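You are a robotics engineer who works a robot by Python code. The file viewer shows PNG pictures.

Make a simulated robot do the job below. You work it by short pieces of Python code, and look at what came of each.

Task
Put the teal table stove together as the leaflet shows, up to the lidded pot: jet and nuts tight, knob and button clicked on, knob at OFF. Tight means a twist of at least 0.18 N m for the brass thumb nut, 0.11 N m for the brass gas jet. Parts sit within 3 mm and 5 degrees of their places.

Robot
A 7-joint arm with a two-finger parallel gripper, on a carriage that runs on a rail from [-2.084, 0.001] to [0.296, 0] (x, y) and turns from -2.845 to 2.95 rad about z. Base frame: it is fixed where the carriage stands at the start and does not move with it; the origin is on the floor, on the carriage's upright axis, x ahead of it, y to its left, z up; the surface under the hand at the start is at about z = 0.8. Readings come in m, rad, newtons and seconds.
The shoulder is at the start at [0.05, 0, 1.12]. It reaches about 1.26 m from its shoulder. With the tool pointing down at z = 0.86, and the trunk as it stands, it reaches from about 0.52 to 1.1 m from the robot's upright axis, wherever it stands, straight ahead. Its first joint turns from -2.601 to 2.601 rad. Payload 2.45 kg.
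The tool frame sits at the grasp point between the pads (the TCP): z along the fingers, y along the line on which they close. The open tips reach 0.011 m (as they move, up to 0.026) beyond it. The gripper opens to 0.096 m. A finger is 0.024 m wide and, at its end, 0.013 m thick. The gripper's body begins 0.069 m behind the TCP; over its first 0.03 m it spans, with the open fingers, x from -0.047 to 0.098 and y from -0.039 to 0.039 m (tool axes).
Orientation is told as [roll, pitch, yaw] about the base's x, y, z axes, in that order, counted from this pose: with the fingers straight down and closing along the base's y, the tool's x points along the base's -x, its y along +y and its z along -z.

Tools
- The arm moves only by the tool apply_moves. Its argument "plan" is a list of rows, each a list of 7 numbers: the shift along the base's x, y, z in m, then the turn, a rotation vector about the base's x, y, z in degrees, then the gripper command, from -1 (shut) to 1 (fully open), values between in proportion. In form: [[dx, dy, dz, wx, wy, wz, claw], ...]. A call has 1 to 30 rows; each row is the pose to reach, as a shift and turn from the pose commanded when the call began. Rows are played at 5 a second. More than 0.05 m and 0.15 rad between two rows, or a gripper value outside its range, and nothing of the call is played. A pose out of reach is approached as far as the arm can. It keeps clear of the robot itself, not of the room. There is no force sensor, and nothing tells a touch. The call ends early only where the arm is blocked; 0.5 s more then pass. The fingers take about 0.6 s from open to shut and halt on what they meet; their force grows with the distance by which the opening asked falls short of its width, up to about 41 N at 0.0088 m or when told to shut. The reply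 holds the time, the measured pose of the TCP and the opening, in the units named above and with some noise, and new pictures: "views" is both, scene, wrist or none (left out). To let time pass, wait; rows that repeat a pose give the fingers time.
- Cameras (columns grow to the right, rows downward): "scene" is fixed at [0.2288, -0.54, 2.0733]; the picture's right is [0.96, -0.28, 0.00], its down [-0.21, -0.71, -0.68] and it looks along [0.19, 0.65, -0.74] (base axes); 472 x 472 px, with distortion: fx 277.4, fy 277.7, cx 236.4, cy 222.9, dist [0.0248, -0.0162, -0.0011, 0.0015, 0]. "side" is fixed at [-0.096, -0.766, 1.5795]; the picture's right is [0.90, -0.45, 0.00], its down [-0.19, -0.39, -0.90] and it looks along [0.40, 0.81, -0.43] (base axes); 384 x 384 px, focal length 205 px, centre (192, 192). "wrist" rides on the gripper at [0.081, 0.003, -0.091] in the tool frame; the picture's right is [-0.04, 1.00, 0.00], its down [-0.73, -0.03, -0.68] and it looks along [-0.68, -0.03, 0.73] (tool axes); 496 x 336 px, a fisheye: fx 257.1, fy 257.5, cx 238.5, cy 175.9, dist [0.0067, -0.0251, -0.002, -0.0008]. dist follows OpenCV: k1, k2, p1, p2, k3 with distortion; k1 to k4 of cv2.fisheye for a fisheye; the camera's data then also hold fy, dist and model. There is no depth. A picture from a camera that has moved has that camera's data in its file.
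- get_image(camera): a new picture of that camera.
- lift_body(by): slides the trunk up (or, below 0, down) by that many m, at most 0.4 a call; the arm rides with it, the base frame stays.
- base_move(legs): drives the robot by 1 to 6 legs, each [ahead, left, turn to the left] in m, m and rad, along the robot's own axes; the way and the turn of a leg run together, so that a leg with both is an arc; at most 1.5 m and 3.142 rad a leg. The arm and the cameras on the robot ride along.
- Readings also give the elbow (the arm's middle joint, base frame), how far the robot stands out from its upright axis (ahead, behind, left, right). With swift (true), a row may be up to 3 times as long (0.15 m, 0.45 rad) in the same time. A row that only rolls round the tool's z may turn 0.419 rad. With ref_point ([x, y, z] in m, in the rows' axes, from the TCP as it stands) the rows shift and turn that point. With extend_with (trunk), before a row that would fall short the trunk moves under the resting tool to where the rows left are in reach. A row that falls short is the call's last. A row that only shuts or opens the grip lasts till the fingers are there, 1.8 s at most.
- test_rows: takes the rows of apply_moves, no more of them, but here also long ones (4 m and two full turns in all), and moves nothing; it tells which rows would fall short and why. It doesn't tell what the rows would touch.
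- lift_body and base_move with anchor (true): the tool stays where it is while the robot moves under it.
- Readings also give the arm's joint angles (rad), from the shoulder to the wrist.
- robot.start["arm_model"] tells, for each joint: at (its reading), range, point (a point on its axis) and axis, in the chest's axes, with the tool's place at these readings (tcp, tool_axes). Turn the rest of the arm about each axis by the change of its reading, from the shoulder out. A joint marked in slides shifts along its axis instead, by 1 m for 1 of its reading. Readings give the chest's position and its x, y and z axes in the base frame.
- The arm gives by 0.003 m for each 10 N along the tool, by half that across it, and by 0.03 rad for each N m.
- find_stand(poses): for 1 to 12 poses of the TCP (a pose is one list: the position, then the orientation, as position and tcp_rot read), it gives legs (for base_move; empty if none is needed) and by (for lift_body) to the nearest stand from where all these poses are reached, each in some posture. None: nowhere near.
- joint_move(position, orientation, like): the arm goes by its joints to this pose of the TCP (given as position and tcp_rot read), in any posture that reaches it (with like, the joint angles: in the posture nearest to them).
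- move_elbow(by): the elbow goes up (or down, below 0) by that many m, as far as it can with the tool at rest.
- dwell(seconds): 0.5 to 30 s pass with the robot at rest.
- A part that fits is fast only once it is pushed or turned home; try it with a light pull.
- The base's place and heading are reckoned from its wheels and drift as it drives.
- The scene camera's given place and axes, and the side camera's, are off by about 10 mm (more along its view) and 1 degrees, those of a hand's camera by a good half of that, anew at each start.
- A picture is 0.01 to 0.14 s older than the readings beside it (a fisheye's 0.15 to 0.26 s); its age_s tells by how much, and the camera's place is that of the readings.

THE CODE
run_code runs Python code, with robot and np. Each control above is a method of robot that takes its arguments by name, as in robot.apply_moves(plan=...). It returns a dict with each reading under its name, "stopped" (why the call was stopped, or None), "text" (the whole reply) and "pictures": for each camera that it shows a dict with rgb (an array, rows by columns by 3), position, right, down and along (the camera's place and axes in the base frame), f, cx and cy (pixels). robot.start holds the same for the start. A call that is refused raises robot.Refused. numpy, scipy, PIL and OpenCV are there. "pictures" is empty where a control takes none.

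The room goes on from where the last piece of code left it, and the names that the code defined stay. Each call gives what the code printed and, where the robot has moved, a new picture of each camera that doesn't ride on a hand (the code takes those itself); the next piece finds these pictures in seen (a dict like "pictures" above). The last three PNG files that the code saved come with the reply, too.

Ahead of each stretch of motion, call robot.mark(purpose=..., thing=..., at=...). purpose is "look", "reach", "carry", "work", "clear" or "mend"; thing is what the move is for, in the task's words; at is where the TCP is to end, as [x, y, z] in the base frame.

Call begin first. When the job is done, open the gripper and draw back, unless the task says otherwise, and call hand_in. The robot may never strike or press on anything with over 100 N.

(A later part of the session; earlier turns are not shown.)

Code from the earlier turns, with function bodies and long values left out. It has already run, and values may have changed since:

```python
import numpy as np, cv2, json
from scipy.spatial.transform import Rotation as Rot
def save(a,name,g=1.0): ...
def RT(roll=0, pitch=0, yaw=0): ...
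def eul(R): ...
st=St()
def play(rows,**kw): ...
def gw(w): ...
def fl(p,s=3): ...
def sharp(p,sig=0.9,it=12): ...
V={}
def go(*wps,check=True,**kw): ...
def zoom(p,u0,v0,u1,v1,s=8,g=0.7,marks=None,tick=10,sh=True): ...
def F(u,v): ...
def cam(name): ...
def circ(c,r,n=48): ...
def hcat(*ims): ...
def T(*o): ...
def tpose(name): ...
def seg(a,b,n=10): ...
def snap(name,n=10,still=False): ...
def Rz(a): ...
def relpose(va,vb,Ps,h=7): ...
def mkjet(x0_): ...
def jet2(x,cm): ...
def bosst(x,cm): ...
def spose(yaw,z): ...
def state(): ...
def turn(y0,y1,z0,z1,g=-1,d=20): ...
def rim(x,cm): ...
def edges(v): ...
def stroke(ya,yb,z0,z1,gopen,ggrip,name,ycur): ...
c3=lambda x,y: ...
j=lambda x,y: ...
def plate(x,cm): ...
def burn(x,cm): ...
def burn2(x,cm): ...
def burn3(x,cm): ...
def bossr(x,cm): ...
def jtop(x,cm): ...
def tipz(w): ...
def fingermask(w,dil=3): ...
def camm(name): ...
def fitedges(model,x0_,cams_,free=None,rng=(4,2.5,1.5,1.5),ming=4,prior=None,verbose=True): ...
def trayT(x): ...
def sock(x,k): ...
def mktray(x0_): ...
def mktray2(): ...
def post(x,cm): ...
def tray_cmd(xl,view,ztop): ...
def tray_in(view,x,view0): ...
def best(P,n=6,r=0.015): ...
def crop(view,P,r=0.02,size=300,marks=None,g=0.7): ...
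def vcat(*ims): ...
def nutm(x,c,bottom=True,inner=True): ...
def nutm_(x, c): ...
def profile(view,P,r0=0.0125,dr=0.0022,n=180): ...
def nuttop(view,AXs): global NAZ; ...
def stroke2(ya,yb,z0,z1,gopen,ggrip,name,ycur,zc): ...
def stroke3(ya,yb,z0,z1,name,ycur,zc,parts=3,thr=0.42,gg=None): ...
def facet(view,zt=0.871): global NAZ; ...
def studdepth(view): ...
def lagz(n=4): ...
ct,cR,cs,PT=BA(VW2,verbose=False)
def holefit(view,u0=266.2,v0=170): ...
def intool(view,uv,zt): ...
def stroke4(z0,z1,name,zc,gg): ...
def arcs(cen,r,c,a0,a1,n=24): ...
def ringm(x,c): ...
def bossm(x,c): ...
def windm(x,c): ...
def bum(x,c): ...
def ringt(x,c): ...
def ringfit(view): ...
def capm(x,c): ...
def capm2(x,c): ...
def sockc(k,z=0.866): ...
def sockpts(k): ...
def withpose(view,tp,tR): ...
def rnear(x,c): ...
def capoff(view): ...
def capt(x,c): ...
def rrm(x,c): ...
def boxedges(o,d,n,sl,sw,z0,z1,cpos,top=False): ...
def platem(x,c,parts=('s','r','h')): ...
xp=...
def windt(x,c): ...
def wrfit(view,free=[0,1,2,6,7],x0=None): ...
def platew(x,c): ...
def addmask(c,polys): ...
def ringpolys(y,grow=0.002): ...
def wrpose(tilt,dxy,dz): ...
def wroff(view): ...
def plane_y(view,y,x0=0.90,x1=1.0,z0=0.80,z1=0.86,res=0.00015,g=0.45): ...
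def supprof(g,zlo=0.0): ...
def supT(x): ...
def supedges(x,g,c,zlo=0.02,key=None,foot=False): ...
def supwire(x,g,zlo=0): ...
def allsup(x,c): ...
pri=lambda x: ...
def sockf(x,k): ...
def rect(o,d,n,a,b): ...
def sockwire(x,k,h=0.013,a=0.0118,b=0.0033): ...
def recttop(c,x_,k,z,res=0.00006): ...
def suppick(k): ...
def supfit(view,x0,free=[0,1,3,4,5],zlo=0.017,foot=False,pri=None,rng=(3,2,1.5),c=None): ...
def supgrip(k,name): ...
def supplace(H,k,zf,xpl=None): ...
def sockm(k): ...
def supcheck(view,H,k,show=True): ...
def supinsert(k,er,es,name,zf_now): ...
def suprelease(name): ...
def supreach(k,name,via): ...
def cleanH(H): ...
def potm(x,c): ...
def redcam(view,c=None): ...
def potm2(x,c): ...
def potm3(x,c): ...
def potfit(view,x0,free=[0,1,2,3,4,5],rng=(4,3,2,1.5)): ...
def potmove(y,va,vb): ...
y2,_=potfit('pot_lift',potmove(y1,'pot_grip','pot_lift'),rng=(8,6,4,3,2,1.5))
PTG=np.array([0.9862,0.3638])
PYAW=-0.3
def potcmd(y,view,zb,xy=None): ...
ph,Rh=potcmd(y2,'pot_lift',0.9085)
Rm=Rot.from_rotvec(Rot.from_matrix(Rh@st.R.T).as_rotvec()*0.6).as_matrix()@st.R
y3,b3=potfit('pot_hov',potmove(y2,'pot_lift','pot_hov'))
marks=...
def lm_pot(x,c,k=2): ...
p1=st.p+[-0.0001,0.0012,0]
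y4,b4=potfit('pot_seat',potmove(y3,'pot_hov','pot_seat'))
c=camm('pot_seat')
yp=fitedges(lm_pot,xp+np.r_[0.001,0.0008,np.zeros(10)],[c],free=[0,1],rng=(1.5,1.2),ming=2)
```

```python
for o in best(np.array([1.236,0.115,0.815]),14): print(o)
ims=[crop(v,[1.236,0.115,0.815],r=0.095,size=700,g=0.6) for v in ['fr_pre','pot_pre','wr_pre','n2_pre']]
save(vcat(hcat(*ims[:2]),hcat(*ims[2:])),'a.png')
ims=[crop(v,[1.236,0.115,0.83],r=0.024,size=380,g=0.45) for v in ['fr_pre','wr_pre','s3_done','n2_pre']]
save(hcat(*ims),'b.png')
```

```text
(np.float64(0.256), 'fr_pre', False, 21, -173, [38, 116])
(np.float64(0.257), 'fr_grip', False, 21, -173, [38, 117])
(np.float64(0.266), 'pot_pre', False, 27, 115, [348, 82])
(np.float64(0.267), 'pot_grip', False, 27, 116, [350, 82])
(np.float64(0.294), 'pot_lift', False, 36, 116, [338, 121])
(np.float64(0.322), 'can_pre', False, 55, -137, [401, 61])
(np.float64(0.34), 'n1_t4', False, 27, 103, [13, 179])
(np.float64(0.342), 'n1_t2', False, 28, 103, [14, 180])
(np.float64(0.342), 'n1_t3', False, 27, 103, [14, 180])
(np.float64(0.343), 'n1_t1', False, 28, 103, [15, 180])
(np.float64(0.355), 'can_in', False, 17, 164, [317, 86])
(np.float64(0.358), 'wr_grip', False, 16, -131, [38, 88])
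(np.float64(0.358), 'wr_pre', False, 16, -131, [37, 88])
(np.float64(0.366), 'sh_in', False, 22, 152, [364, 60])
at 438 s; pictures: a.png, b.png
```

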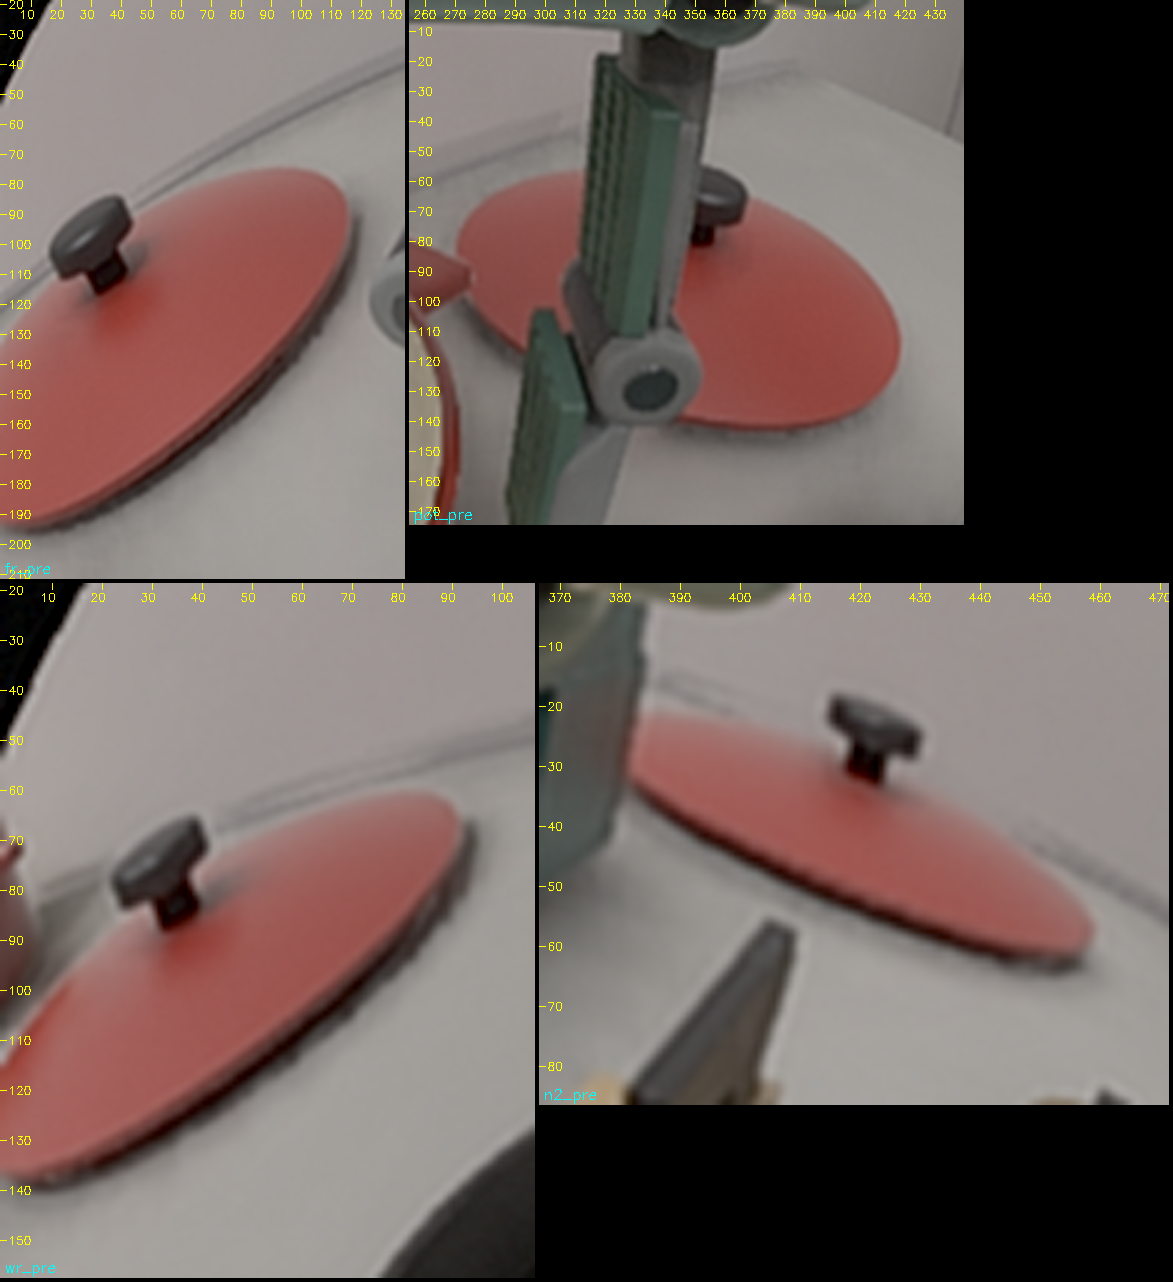

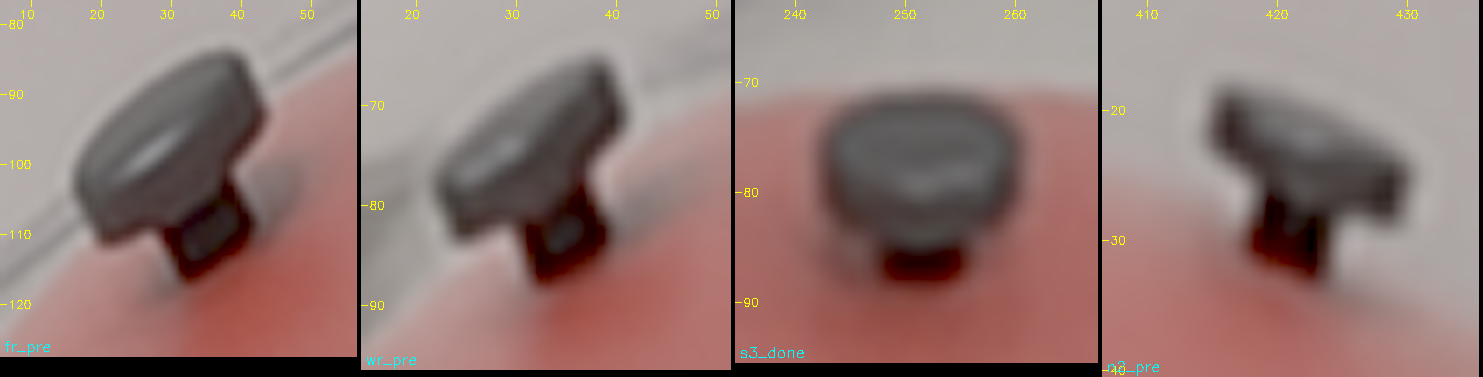

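```python
import inspect
print(st.p, eul(st.R), st.g)
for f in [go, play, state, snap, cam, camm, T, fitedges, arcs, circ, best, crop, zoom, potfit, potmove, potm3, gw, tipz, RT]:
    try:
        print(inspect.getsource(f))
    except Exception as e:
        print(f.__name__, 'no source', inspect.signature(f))
print(list(V.keys()))
print(y4)
```

```text
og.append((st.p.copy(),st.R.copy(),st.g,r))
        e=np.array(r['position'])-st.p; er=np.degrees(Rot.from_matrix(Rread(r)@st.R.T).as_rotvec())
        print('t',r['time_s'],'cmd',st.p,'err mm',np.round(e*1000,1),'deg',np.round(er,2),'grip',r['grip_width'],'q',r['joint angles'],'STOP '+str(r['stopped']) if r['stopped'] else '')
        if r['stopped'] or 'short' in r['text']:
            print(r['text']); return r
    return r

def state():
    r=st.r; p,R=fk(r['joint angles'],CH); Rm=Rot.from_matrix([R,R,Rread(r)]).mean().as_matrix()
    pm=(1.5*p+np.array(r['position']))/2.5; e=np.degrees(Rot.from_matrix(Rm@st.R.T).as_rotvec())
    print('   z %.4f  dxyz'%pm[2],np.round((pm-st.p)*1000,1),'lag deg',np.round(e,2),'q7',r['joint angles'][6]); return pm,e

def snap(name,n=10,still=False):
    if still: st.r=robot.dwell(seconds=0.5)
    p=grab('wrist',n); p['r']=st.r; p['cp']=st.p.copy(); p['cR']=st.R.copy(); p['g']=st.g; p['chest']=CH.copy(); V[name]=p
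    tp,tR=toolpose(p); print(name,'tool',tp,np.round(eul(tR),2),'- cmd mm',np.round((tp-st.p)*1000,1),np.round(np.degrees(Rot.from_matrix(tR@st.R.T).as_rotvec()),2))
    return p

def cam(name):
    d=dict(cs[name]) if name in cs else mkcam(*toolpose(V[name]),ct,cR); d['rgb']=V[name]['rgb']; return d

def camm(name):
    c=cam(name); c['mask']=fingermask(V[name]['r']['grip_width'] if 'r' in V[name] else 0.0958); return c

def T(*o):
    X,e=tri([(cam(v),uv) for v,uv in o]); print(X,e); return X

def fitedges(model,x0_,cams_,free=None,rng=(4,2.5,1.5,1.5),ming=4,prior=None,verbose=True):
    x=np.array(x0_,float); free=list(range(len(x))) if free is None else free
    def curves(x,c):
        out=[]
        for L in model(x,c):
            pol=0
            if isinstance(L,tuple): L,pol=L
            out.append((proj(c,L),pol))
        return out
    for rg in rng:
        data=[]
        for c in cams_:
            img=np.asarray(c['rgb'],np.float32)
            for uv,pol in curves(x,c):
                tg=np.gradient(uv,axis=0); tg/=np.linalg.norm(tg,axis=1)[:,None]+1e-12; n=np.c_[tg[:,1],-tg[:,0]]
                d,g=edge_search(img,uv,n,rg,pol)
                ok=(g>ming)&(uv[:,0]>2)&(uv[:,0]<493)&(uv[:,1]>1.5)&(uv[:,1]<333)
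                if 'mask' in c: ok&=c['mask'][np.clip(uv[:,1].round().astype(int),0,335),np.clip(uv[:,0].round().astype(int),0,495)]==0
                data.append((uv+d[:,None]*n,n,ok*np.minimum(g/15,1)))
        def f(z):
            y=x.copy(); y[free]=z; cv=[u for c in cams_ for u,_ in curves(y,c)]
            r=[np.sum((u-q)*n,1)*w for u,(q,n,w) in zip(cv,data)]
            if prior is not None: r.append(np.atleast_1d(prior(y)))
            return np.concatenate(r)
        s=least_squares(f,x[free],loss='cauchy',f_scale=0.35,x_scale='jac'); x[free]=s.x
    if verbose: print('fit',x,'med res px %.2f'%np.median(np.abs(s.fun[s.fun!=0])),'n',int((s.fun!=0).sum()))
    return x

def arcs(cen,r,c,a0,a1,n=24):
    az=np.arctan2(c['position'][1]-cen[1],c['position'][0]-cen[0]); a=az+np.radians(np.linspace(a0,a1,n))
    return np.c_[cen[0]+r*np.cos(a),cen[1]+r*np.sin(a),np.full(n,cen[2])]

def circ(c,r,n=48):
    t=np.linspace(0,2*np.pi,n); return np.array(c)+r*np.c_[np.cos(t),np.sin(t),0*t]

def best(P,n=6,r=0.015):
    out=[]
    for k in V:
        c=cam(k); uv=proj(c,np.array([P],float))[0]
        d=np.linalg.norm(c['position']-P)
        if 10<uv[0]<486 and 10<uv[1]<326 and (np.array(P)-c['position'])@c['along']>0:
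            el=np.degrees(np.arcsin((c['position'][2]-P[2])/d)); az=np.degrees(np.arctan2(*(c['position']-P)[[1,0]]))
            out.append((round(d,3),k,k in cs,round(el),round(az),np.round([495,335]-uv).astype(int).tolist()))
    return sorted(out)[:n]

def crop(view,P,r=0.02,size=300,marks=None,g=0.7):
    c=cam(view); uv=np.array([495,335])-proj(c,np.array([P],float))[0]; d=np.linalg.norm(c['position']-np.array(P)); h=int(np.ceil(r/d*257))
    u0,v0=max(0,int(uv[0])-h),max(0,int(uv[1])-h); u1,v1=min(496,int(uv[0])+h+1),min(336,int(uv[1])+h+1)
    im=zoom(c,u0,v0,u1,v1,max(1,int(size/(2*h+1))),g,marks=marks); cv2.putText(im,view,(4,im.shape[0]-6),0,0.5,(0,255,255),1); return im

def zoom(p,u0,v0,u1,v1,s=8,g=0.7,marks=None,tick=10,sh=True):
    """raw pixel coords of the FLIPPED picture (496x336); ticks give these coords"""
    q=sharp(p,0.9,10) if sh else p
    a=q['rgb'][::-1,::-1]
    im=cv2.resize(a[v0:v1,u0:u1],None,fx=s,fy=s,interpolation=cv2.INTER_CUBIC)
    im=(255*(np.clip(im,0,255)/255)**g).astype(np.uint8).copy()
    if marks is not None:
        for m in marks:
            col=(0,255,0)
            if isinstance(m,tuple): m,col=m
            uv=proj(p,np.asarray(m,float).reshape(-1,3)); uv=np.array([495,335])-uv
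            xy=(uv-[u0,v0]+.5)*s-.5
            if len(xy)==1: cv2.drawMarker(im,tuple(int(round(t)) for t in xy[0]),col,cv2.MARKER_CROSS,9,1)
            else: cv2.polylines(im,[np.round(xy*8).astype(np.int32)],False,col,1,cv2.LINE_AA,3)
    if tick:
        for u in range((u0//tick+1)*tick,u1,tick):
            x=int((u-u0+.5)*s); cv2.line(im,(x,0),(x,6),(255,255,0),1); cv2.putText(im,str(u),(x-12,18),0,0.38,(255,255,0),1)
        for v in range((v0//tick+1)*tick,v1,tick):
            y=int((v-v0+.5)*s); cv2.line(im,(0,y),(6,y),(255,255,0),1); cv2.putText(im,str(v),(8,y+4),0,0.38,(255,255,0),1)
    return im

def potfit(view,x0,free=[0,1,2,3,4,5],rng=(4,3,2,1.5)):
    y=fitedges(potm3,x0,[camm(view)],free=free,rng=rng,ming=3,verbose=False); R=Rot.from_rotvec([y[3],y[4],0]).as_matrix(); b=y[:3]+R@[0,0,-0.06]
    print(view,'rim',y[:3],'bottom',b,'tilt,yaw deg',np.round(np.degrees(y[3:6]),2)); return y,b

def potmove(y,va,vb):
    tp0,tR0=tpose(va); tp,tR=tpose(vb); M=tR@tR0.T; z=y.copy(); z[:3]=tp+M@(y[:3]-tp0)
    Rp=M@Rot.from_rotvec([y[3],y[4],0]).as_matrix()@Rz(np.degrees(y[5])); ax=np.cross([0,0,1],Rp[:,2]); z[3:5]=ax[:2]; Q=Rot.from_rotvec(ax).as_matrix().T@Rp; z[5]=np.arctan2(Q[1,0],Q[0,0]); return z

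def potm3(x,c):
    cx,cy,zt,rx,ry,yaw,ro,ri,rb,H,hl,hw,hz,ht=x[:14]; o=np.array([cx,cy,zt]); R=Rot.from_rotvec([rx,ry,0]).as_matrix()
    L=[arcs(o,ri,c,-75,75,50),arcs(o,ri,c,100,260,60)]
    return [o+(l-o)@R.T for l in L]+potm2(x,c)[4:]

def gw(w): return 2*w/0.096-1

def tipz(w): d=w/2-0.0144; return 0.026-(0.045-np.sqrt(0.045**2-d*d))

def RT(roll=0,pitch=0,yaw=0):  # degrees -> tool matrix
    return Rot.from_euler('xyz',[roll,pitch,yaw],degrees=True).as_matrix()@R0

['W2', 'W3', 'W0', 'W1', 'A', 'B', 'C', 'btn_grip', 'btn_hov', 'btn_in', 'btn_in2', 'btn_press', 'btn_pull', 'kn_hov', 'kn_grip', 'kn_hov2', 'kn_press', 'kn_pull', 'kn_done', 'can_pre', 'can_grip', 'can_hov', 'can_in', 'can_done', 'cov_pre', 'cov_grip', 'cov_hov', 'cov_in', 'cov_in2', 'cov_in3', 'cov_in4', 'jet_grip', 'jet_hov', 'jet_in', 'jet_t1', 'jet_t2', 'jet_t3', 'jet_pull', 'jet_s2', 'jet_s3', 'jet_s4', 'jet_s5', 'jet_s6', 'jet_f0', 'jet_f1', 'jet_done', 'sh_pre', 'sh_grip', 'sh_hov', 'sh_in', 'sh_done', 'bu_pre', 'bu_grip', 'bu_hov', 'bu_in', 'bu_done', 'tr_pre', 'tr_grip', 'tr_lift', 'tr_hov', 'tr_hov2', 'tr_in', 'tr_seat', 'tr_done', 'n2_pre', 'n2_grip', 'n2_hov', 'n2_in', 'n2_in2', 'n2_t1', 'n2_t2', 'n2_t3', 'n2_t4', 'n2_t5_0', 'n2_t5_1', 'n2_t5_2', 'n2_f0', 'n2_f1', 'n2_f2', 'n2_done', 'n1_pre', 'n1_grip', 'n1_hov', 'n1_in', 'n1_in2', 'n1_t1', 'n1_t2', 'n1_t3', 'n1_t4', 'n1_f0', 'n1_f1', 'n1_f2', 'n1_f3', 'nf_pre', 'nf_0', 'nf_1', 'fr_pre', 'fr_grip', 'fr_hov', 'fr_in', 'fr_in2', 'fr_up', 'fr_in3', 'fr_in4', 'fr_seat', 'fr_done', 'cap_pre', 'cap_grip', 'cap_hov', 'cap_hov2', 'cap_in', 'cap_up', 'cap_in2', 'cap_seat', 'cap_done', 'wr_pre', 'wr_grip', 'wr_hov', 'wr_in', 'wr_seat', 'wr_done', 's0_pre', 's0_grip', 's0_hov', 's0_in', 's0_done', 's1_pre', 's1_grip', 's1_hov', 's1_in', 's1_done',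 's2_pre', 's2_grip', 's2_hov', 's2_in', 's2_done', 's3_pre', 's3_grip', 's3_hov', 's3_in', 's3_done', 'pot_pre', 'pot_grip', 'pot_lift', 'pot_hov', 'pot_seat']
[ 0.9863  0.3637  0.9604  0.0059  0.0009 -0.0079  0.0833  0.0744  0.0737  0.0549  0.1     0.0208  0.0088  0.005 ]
at 438 s; pictures: none, as the robot has not moved
```

```python
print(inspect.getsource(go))
P=np.array([1.235,0.115,0.83])
b=best(P,14); 
for q in b: print(q)
ims=[crop(q[1],P,0.1,400) for q in b[:6]]
save(vcat(hcat(*ims[:3]),hcat(*ims[3:6])),'lid_views',1)
```

```text
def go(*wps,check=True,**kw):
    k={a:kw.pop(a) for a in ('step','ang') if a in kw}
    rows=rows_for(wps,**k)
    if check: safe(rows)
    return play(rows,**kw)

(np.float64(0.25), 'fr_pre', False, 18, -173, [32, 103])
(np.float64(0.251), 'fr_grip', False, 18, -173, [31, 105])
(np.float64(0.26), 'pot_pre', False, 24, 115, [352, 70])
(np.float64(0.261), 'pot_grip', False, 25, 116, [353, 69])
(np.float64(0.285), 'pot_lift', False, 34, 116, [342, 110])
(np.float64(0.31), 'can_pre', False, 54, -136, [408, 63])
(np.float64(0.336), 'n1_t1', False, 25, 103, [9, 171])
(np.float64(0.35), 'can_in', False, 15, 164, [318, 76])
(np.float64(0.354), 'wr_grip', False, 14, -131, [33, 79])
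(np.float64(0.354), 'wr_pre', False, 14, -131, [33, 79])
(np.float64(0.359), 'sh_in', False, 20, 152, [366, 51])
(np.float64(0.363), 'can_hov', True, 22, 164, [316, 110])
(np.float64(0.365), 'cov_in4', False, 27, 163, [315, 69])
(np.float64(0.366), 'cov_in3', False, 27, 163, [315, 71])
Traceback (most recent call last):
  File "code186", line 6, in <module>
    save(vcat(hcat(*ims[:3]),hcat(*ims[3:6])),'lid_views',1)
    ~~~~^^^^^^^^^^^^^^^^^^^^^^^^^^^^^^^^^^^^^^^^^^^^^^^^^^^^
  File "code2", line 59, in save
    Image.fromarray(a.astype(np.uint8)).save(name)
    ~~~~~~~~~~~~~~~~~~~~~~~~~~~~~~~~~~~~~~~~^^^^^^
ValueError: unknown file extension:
at 438 s; pictures: none, as the robot has not moved
```

```python
ims=[crop(q,P,0.1,500) for q in ['fr_pre','pot_pre','pot_lift','can_pre','s3_done','can_hov']]
save(vcat(hcat(*ims[:3]),hcat(*ims[3:6])),'lid_views.png',1)
```

```text
at 438 s; pictures: lid_views.png
```

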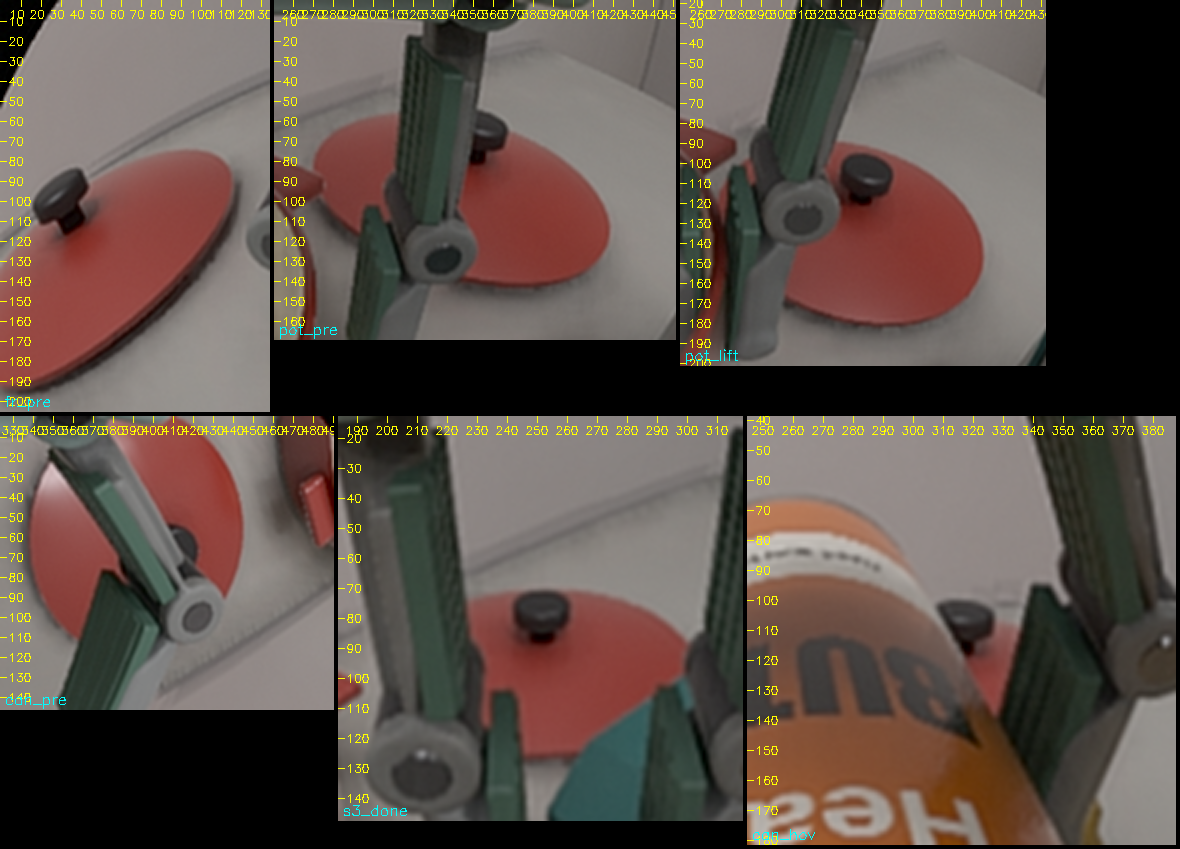

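```python
Kn=T(('fr_pre',F(30,97)),('pot_lift',F(343,106.5)),('s3_done',F(251.5,77)),('wr_pre',F(31,73)))
def lidm(x,c):
    cx,cy,z,r=x[:4]; o=np.array([cx,cy,z])
    return [arcs(o,r,c,-100,100,80)]
xl=np.array([Kn[0],Kn[1],0.806,0.078])
views=['fr_pre','pot_pre','pot_lift','can_pre','s3_done']
ims=[crop(q,Kn-[0,0,0.015],0.1,520,marks=[circ(xl[:3],xl[3]),Kn]) for q in views+['wr_pre']]
save(vcat(hcat(*ims[:3]),hcat(*ims[3:6])),'lid_views.png',1)
```

```text
[1.235  0.1148 0.8362] [[0.8, -0.0], [-0.0, 0.8], [-0.1, 0.5], [-0.2, -1.4]]
at 438 s; pictures: lid_views.png
```

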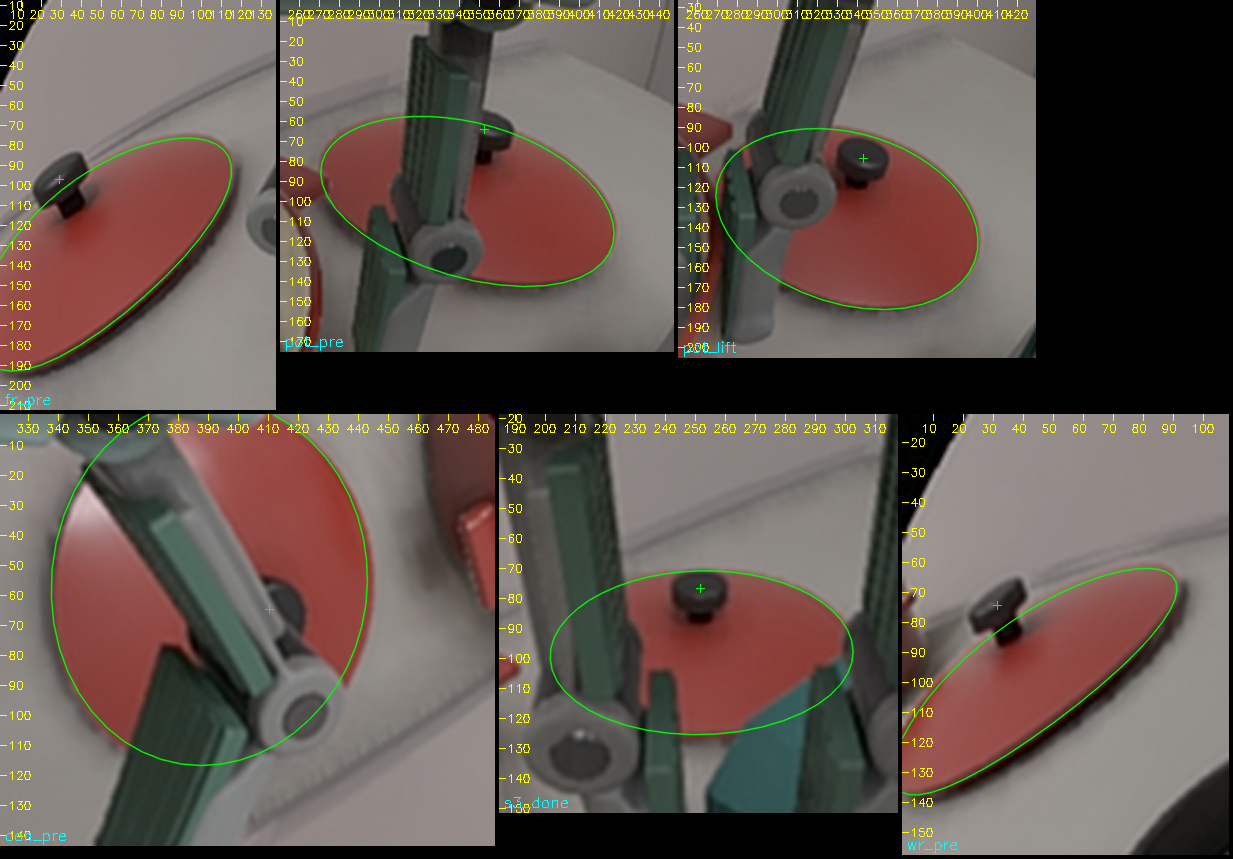

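```python
robot.mark(purpose='clear',thing='pot',at=[0.9313,0.3137,1.005])
ax=-st.R[:,2]
print(ax)
go((None,None,gw(0.024)),(None,None,None),(st.p+ax*0.052,None,None,0.026))
state()
snap('pot_done',still=False)
y5,b5=potfit('pot_done',y4)
c=cam('pot_done')
save(zoom(c,0,0,496,336,2,0.7,marks=potm3(y5,c),tick=50),'pot_done.png',1)
```

```text
[-0.059  -0.0414  0.9974]
t 439.3 cmd [0.9282 0.3115 1.0071] err mm [ 0.5  0.6 -0.4] deg [ 0.02  0.04 -0.01] grip 0.0242 q [-0.435, 1.712, 0.133, 0.133, 0.012, -1.644, 1.232] 
   z 1.0065  dxyz [ 0.9  0.3 -0.5] lag deg [-0.07  0.1   0.02] q7 1.232
pot_done tool [0.9291 0.3124 1.0063] [  3.97  -0.62 -45.66] - cmd mm [ 0.9  0.9 -0.7] [-0.04  0.11 -0.01]
pot_done rim [0.9871 0.3649 0.9628] bottom [0.9871 0.3648 0.9028] tilt,yaw deg [-0.1   0.05 -0.92]
at 439 s; pictures: scene, side, pot_done.png
```

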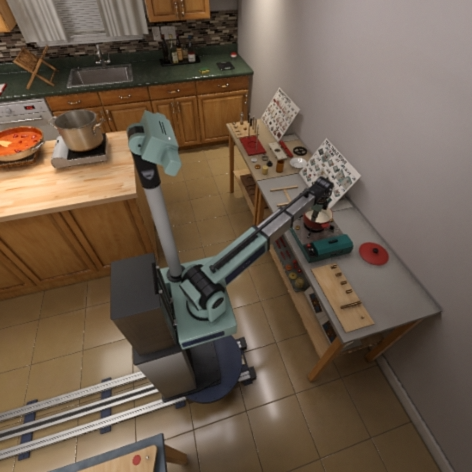

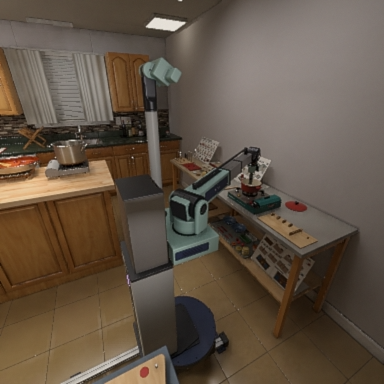

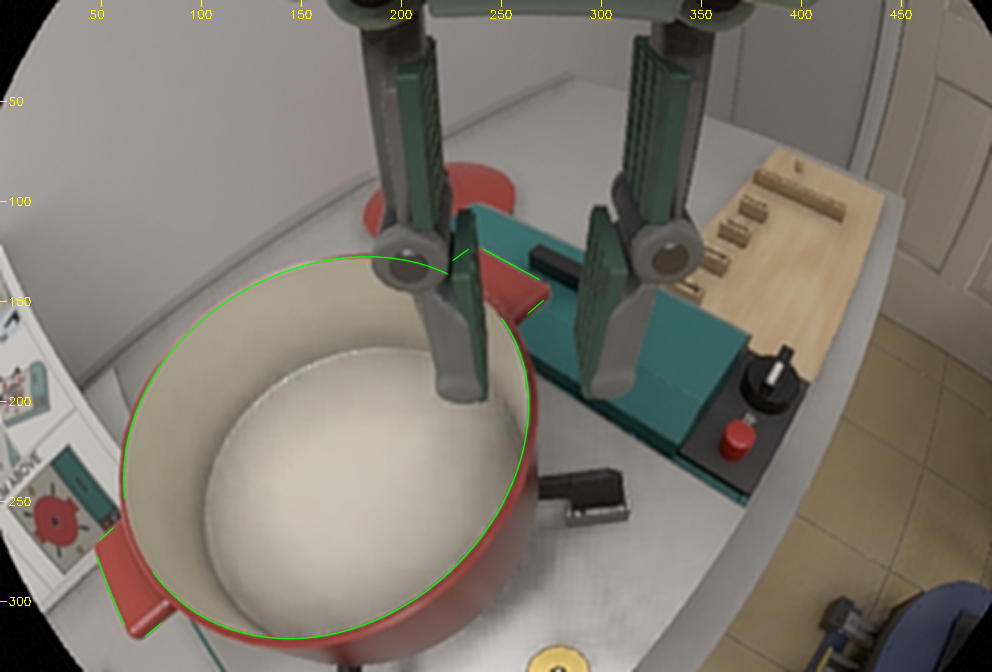

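```python
snap('pot_done2',still=True)
y5,b5=potfit('pot_done2',y4)
print(relpose('pot_seat','pot_done2') if False else '')
yj=fitedges(potm3,y5,[camm('pot_seat'),camm('pot_done2')],free=[0,1,2,3,4,5,7],rng=(4,3,2,1.5),ming=3)
```

```text
pot_done2 tool [0.9293 0.3118 1.0064] [  3.97  -0.62 -45.7 ] - cmd mm [ 1.2  0.3 -0.6] [-0.04  0.12 -0.05]
pot_done2 rim [0.9877 0.3646 0.9616] bottom [0.9889 0.3646 0.9016] tilt,yaw deg [-0.05 -1.13 -0.39]

fit [ 0.9895  0.3644  0.9593 -0.0126 -0.0185 -0.0122  0.0833  0.0756  0.0737  0.0549  0.1     0.0208  0.0088  0.005 ] med res px 0.37 n 231
at 440 s; pictures: scene, side
```

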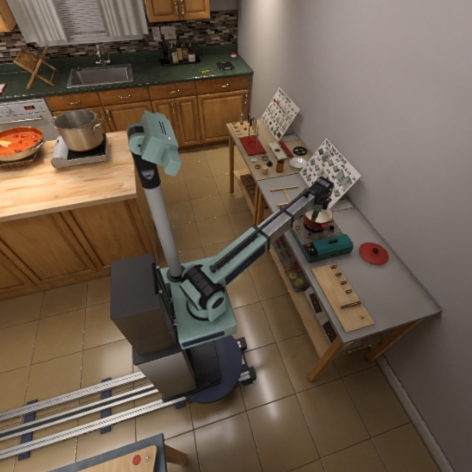

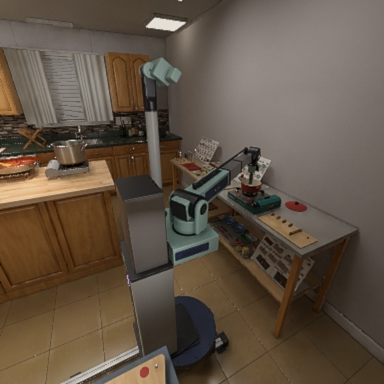

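```python
c=cam('pot_done2')
ya=y5.copy(); ya[3:5]=0
for z in (0.9595,0.9605,0.9615,0.9625):
    ya[2]=z
    yb=fitedges(potm3,ya,[camm('pot_done2')],free=[0,1,5,7],rng=(3,2,1.5),ming=3)
save(zoom(c,40,110,300,336,4,0.7,marks=potm3(y5,c),tick=20),'pot_done.png',1)
c=cam('pot_seat')
save(zoom(c,0,0,496,336,2,0.7,marks=potm3(y4,c),tick=50),'pot_seat.png',1)
```

```text
fit [ 0.9886  0.3645  0.9595  0.      0.     -0.0292  0.0833  0.0752  0.0737  0.0549  0.1     0.0208  0.0088  0.005 ] med res px 0.19 n 133
fit [ 0.9878  0.3646  0.9605  0.      0.     -0.0159  0.0833  0.0746  0.0737  0.0549  0.1     0.0208  0.0088  0.005 ] med res px 0.16 n 132
fit [ 0.9869  0.3647  0.9615  0.      0.     -0.0181  0.0833  0.074   0.0737  0.0549  0.1     0.0208  0.0088  0.005 ] med res px 0.18 n 133
fit [ 0.9877  0.3647  0.9625  0.      0.     -0.002   0.0833  0.0749  0.0737  0.0549  0.1     0.0208  0.0088  0.005 ] med res px 0.40 n 132
at 440 s; pictures: pot_done.png, pot_seat.png
```

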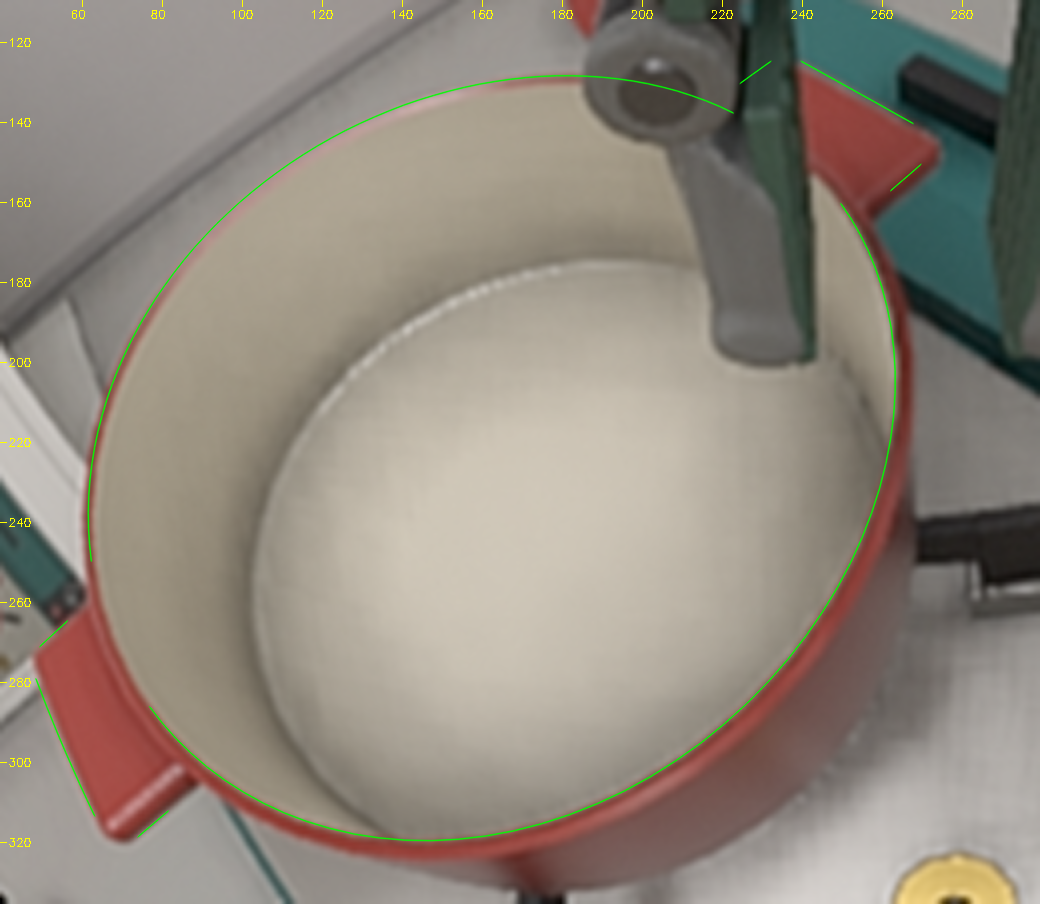

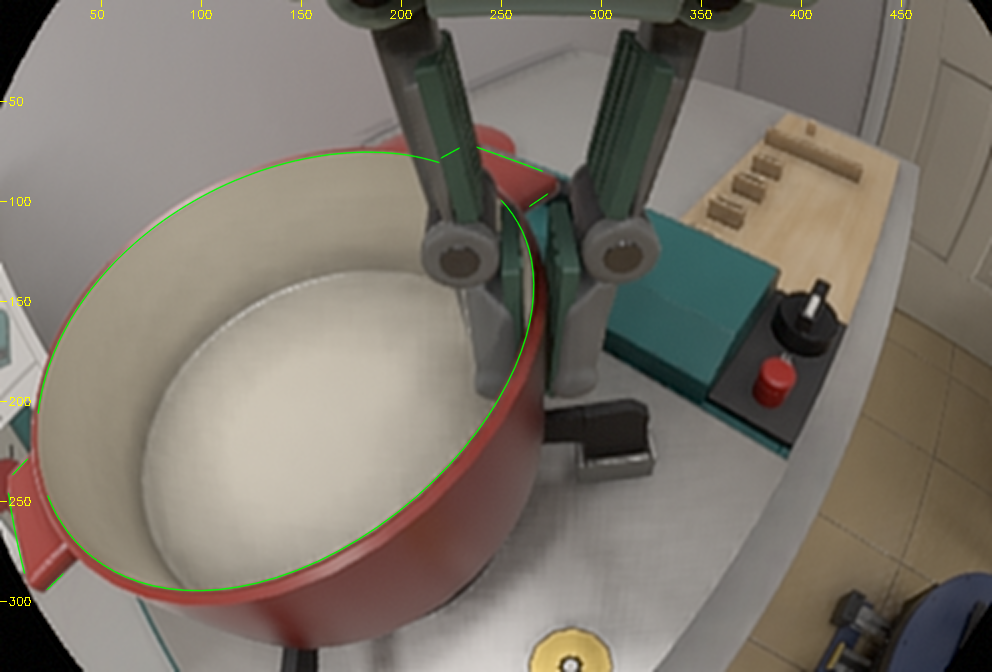

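```python
for v in ['pot_seat','pot_done','pot_done2']:
    c=camm(v)
    xx=fitedges(lm_pot,xp,[c],free=[0,1],rng=(3,2,1.5),ming=3,verbose=False); print(v,'landmark shift mm',np.round((xx-xp)[:2]*1000,2))
# pot: cream/red boundary using the green+blue channels
def camgb(v):
    c=camm(v); a=c['rgb'].astype(np.float32); L=a@np.array([.299,.587,.114],np.float32); c['rgb']=np.dstack([L,L,L]); return c
c=cam('pot_done2')
save(zoom(c,160,200,340,336,6,0.7,marks=lm_pot(xp,c)+sockwire(xp,2,h=xp[7]),tick=20),'pot_done.png',1)
```

```text
pot_seat landmark shift mm [0.28 0.51]
pot_done landmark shift mm [1.38 0.59]
pot_done2 landmark shift mm [1.62 1.37]
at 440 s; pictures: pot_done.png
```

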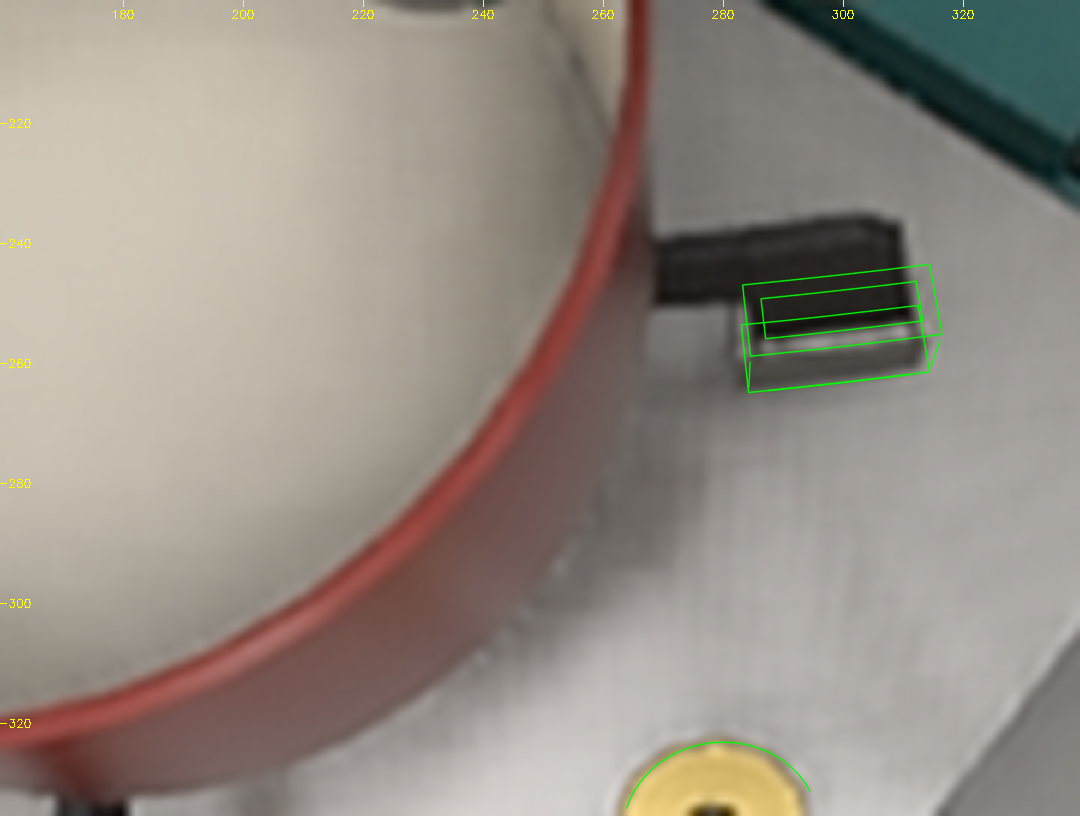

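```python
RL=RT(0,0,-45.7)
robot.mark(purpose='reach',thing='lid',at=[1.235,0.115,0.853])
go(([1.07,0.22,1.003],RT(2,-0.3,-45.7),gw(0.04)),([1.17,0.155,0.96],RL,gw(0.05)),([1.225,0.121,0.915],RL,gw(0.05)),([1.2345,0.1148,0.885],RL,gw(0.05)))
state()
snap('lid_pre',still=True)
c=cam('lid_pre')
save(zoom(c,100,60,420,336,4,0.7,marks=[circ([Kn[0],Kn[1],0.806],0.079),Kn,circ(Kn-[0,0,0.002],0.014)],tick=20),'lid_pre.png',1)
```

```text
t 443.0 cmd [1.2345 0.1148 0.885 ] err mm [-2.2  0.1  1.7] deg [-0.04  0.37  0.09] grip 0.05 q [-0.117, 1.553, 0.258, 0.258, 0.0, -1.559, 0.915] 
   z 0.8865  dxyz [-1.7 -0.5  1.5] lag deg [-0.04  0.35  0.01] q7 0.915
lid_pre tool [1.2324 0.1151 0.8862] [ -0.27   0.24 -45.62] - cmd mm [-2.1  0.3  1.2] [-0.01  0.36  0.08]
at 444 s; pictures: scene, side, lid_pre.png
```

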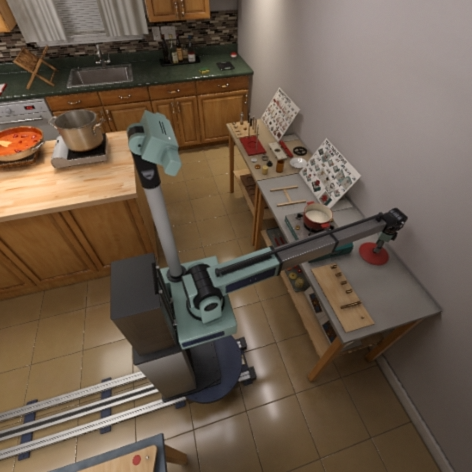

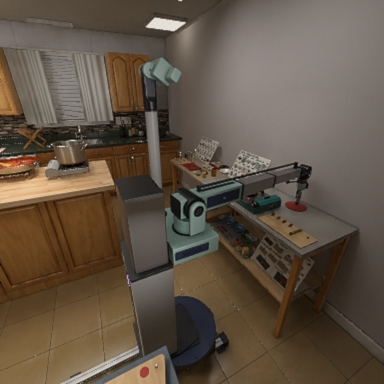

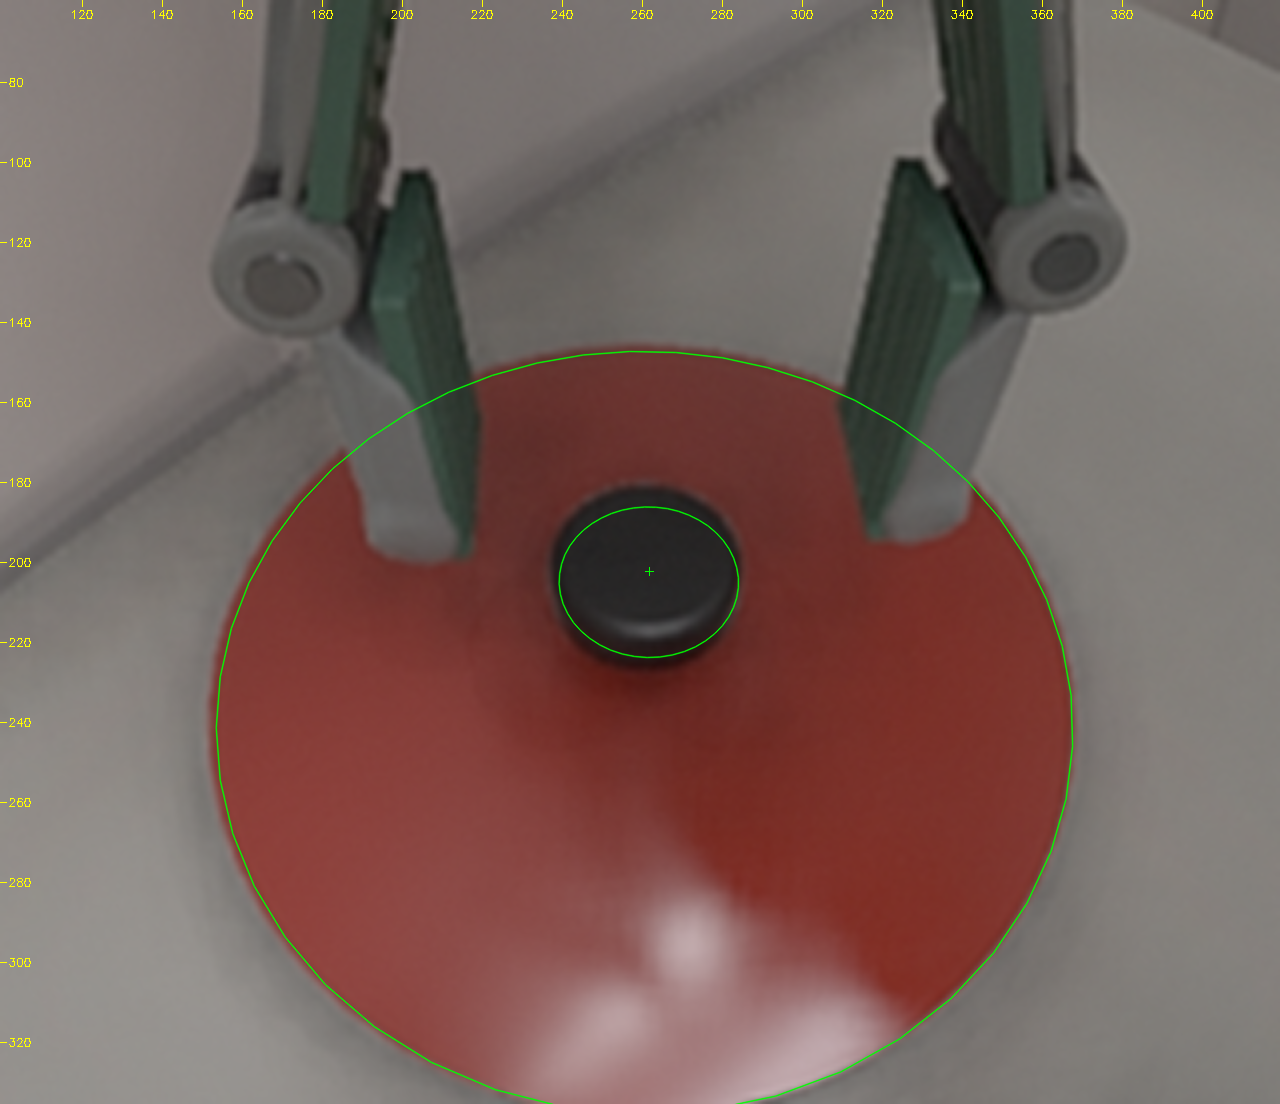

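```python
def lidm(x,c):
    cx,cy,z,r,rk,zk0,zk1=x[:7]; o=np.array([cx,cy,z])
    d=c['position']-o; el=np.degrees(np.arctan2(d[2],np.hypot(d[0],d[1])))
    L=[arcs(o,r,c,-110,110,70)]
    if el>28: L.append(arcs(o,r,c,110,250,40))
    L+= [arcs(np.array([cx,cy,zk1]),rk,c,95,265,20),arcs(np.array([cx,cy,zk0]),rk,c,-85,85,20)]
    return L
xl=np.array([1.235,0.115,0.806,0.0795,0.0148,0.832,0.837])
vs=['lid_pre','fr_pre','pot_pre','pot_lift','can_pre','s3_done','wr_pre']
xl=fitedges(lidm,xl,[camm(v) for v in vs],rng=(3,2,1.5,1.5),ming=3)
xl1=fitedges(lidm,xl,[camm('lid_pre')],free=[0,1,3,4],rng=(3,2,1.5,1.5),ming=3)
ims=[crop(v,np.array([xl[0],xl[1],0.822]),0.03,500,marks=lidm(xl,cam(v)),g=0.5) for v in ['lid_pre','fr_pre','s3_done','pot_lift']]
save(vcat(hcat(*ims[:2]),hcat(*ims[2:])),'lid_views.png',1)
c=cam('fr_pre'); save(zoom(c,0,60,140,210,8,0.55,marks=lidm(xl,c)+[(arcs(np.array([xl[0],xl[1],0.799]),0.073,c,-90,90,40),(255,255,0))],tick=10),'lid_skirt.png',1)
```

```text
fit [1.2354 0.1152 0.8081 0.0789 0.014  0.8314 0.8403] med res px 0.22 n 514
fit [1.2353 0.1154 0.8081 0.0789 0.0141 0.8314 0.8403] med res px 0.13 n 121
at 444 s; pictures: lid_views.png, lid_skirt.png
```

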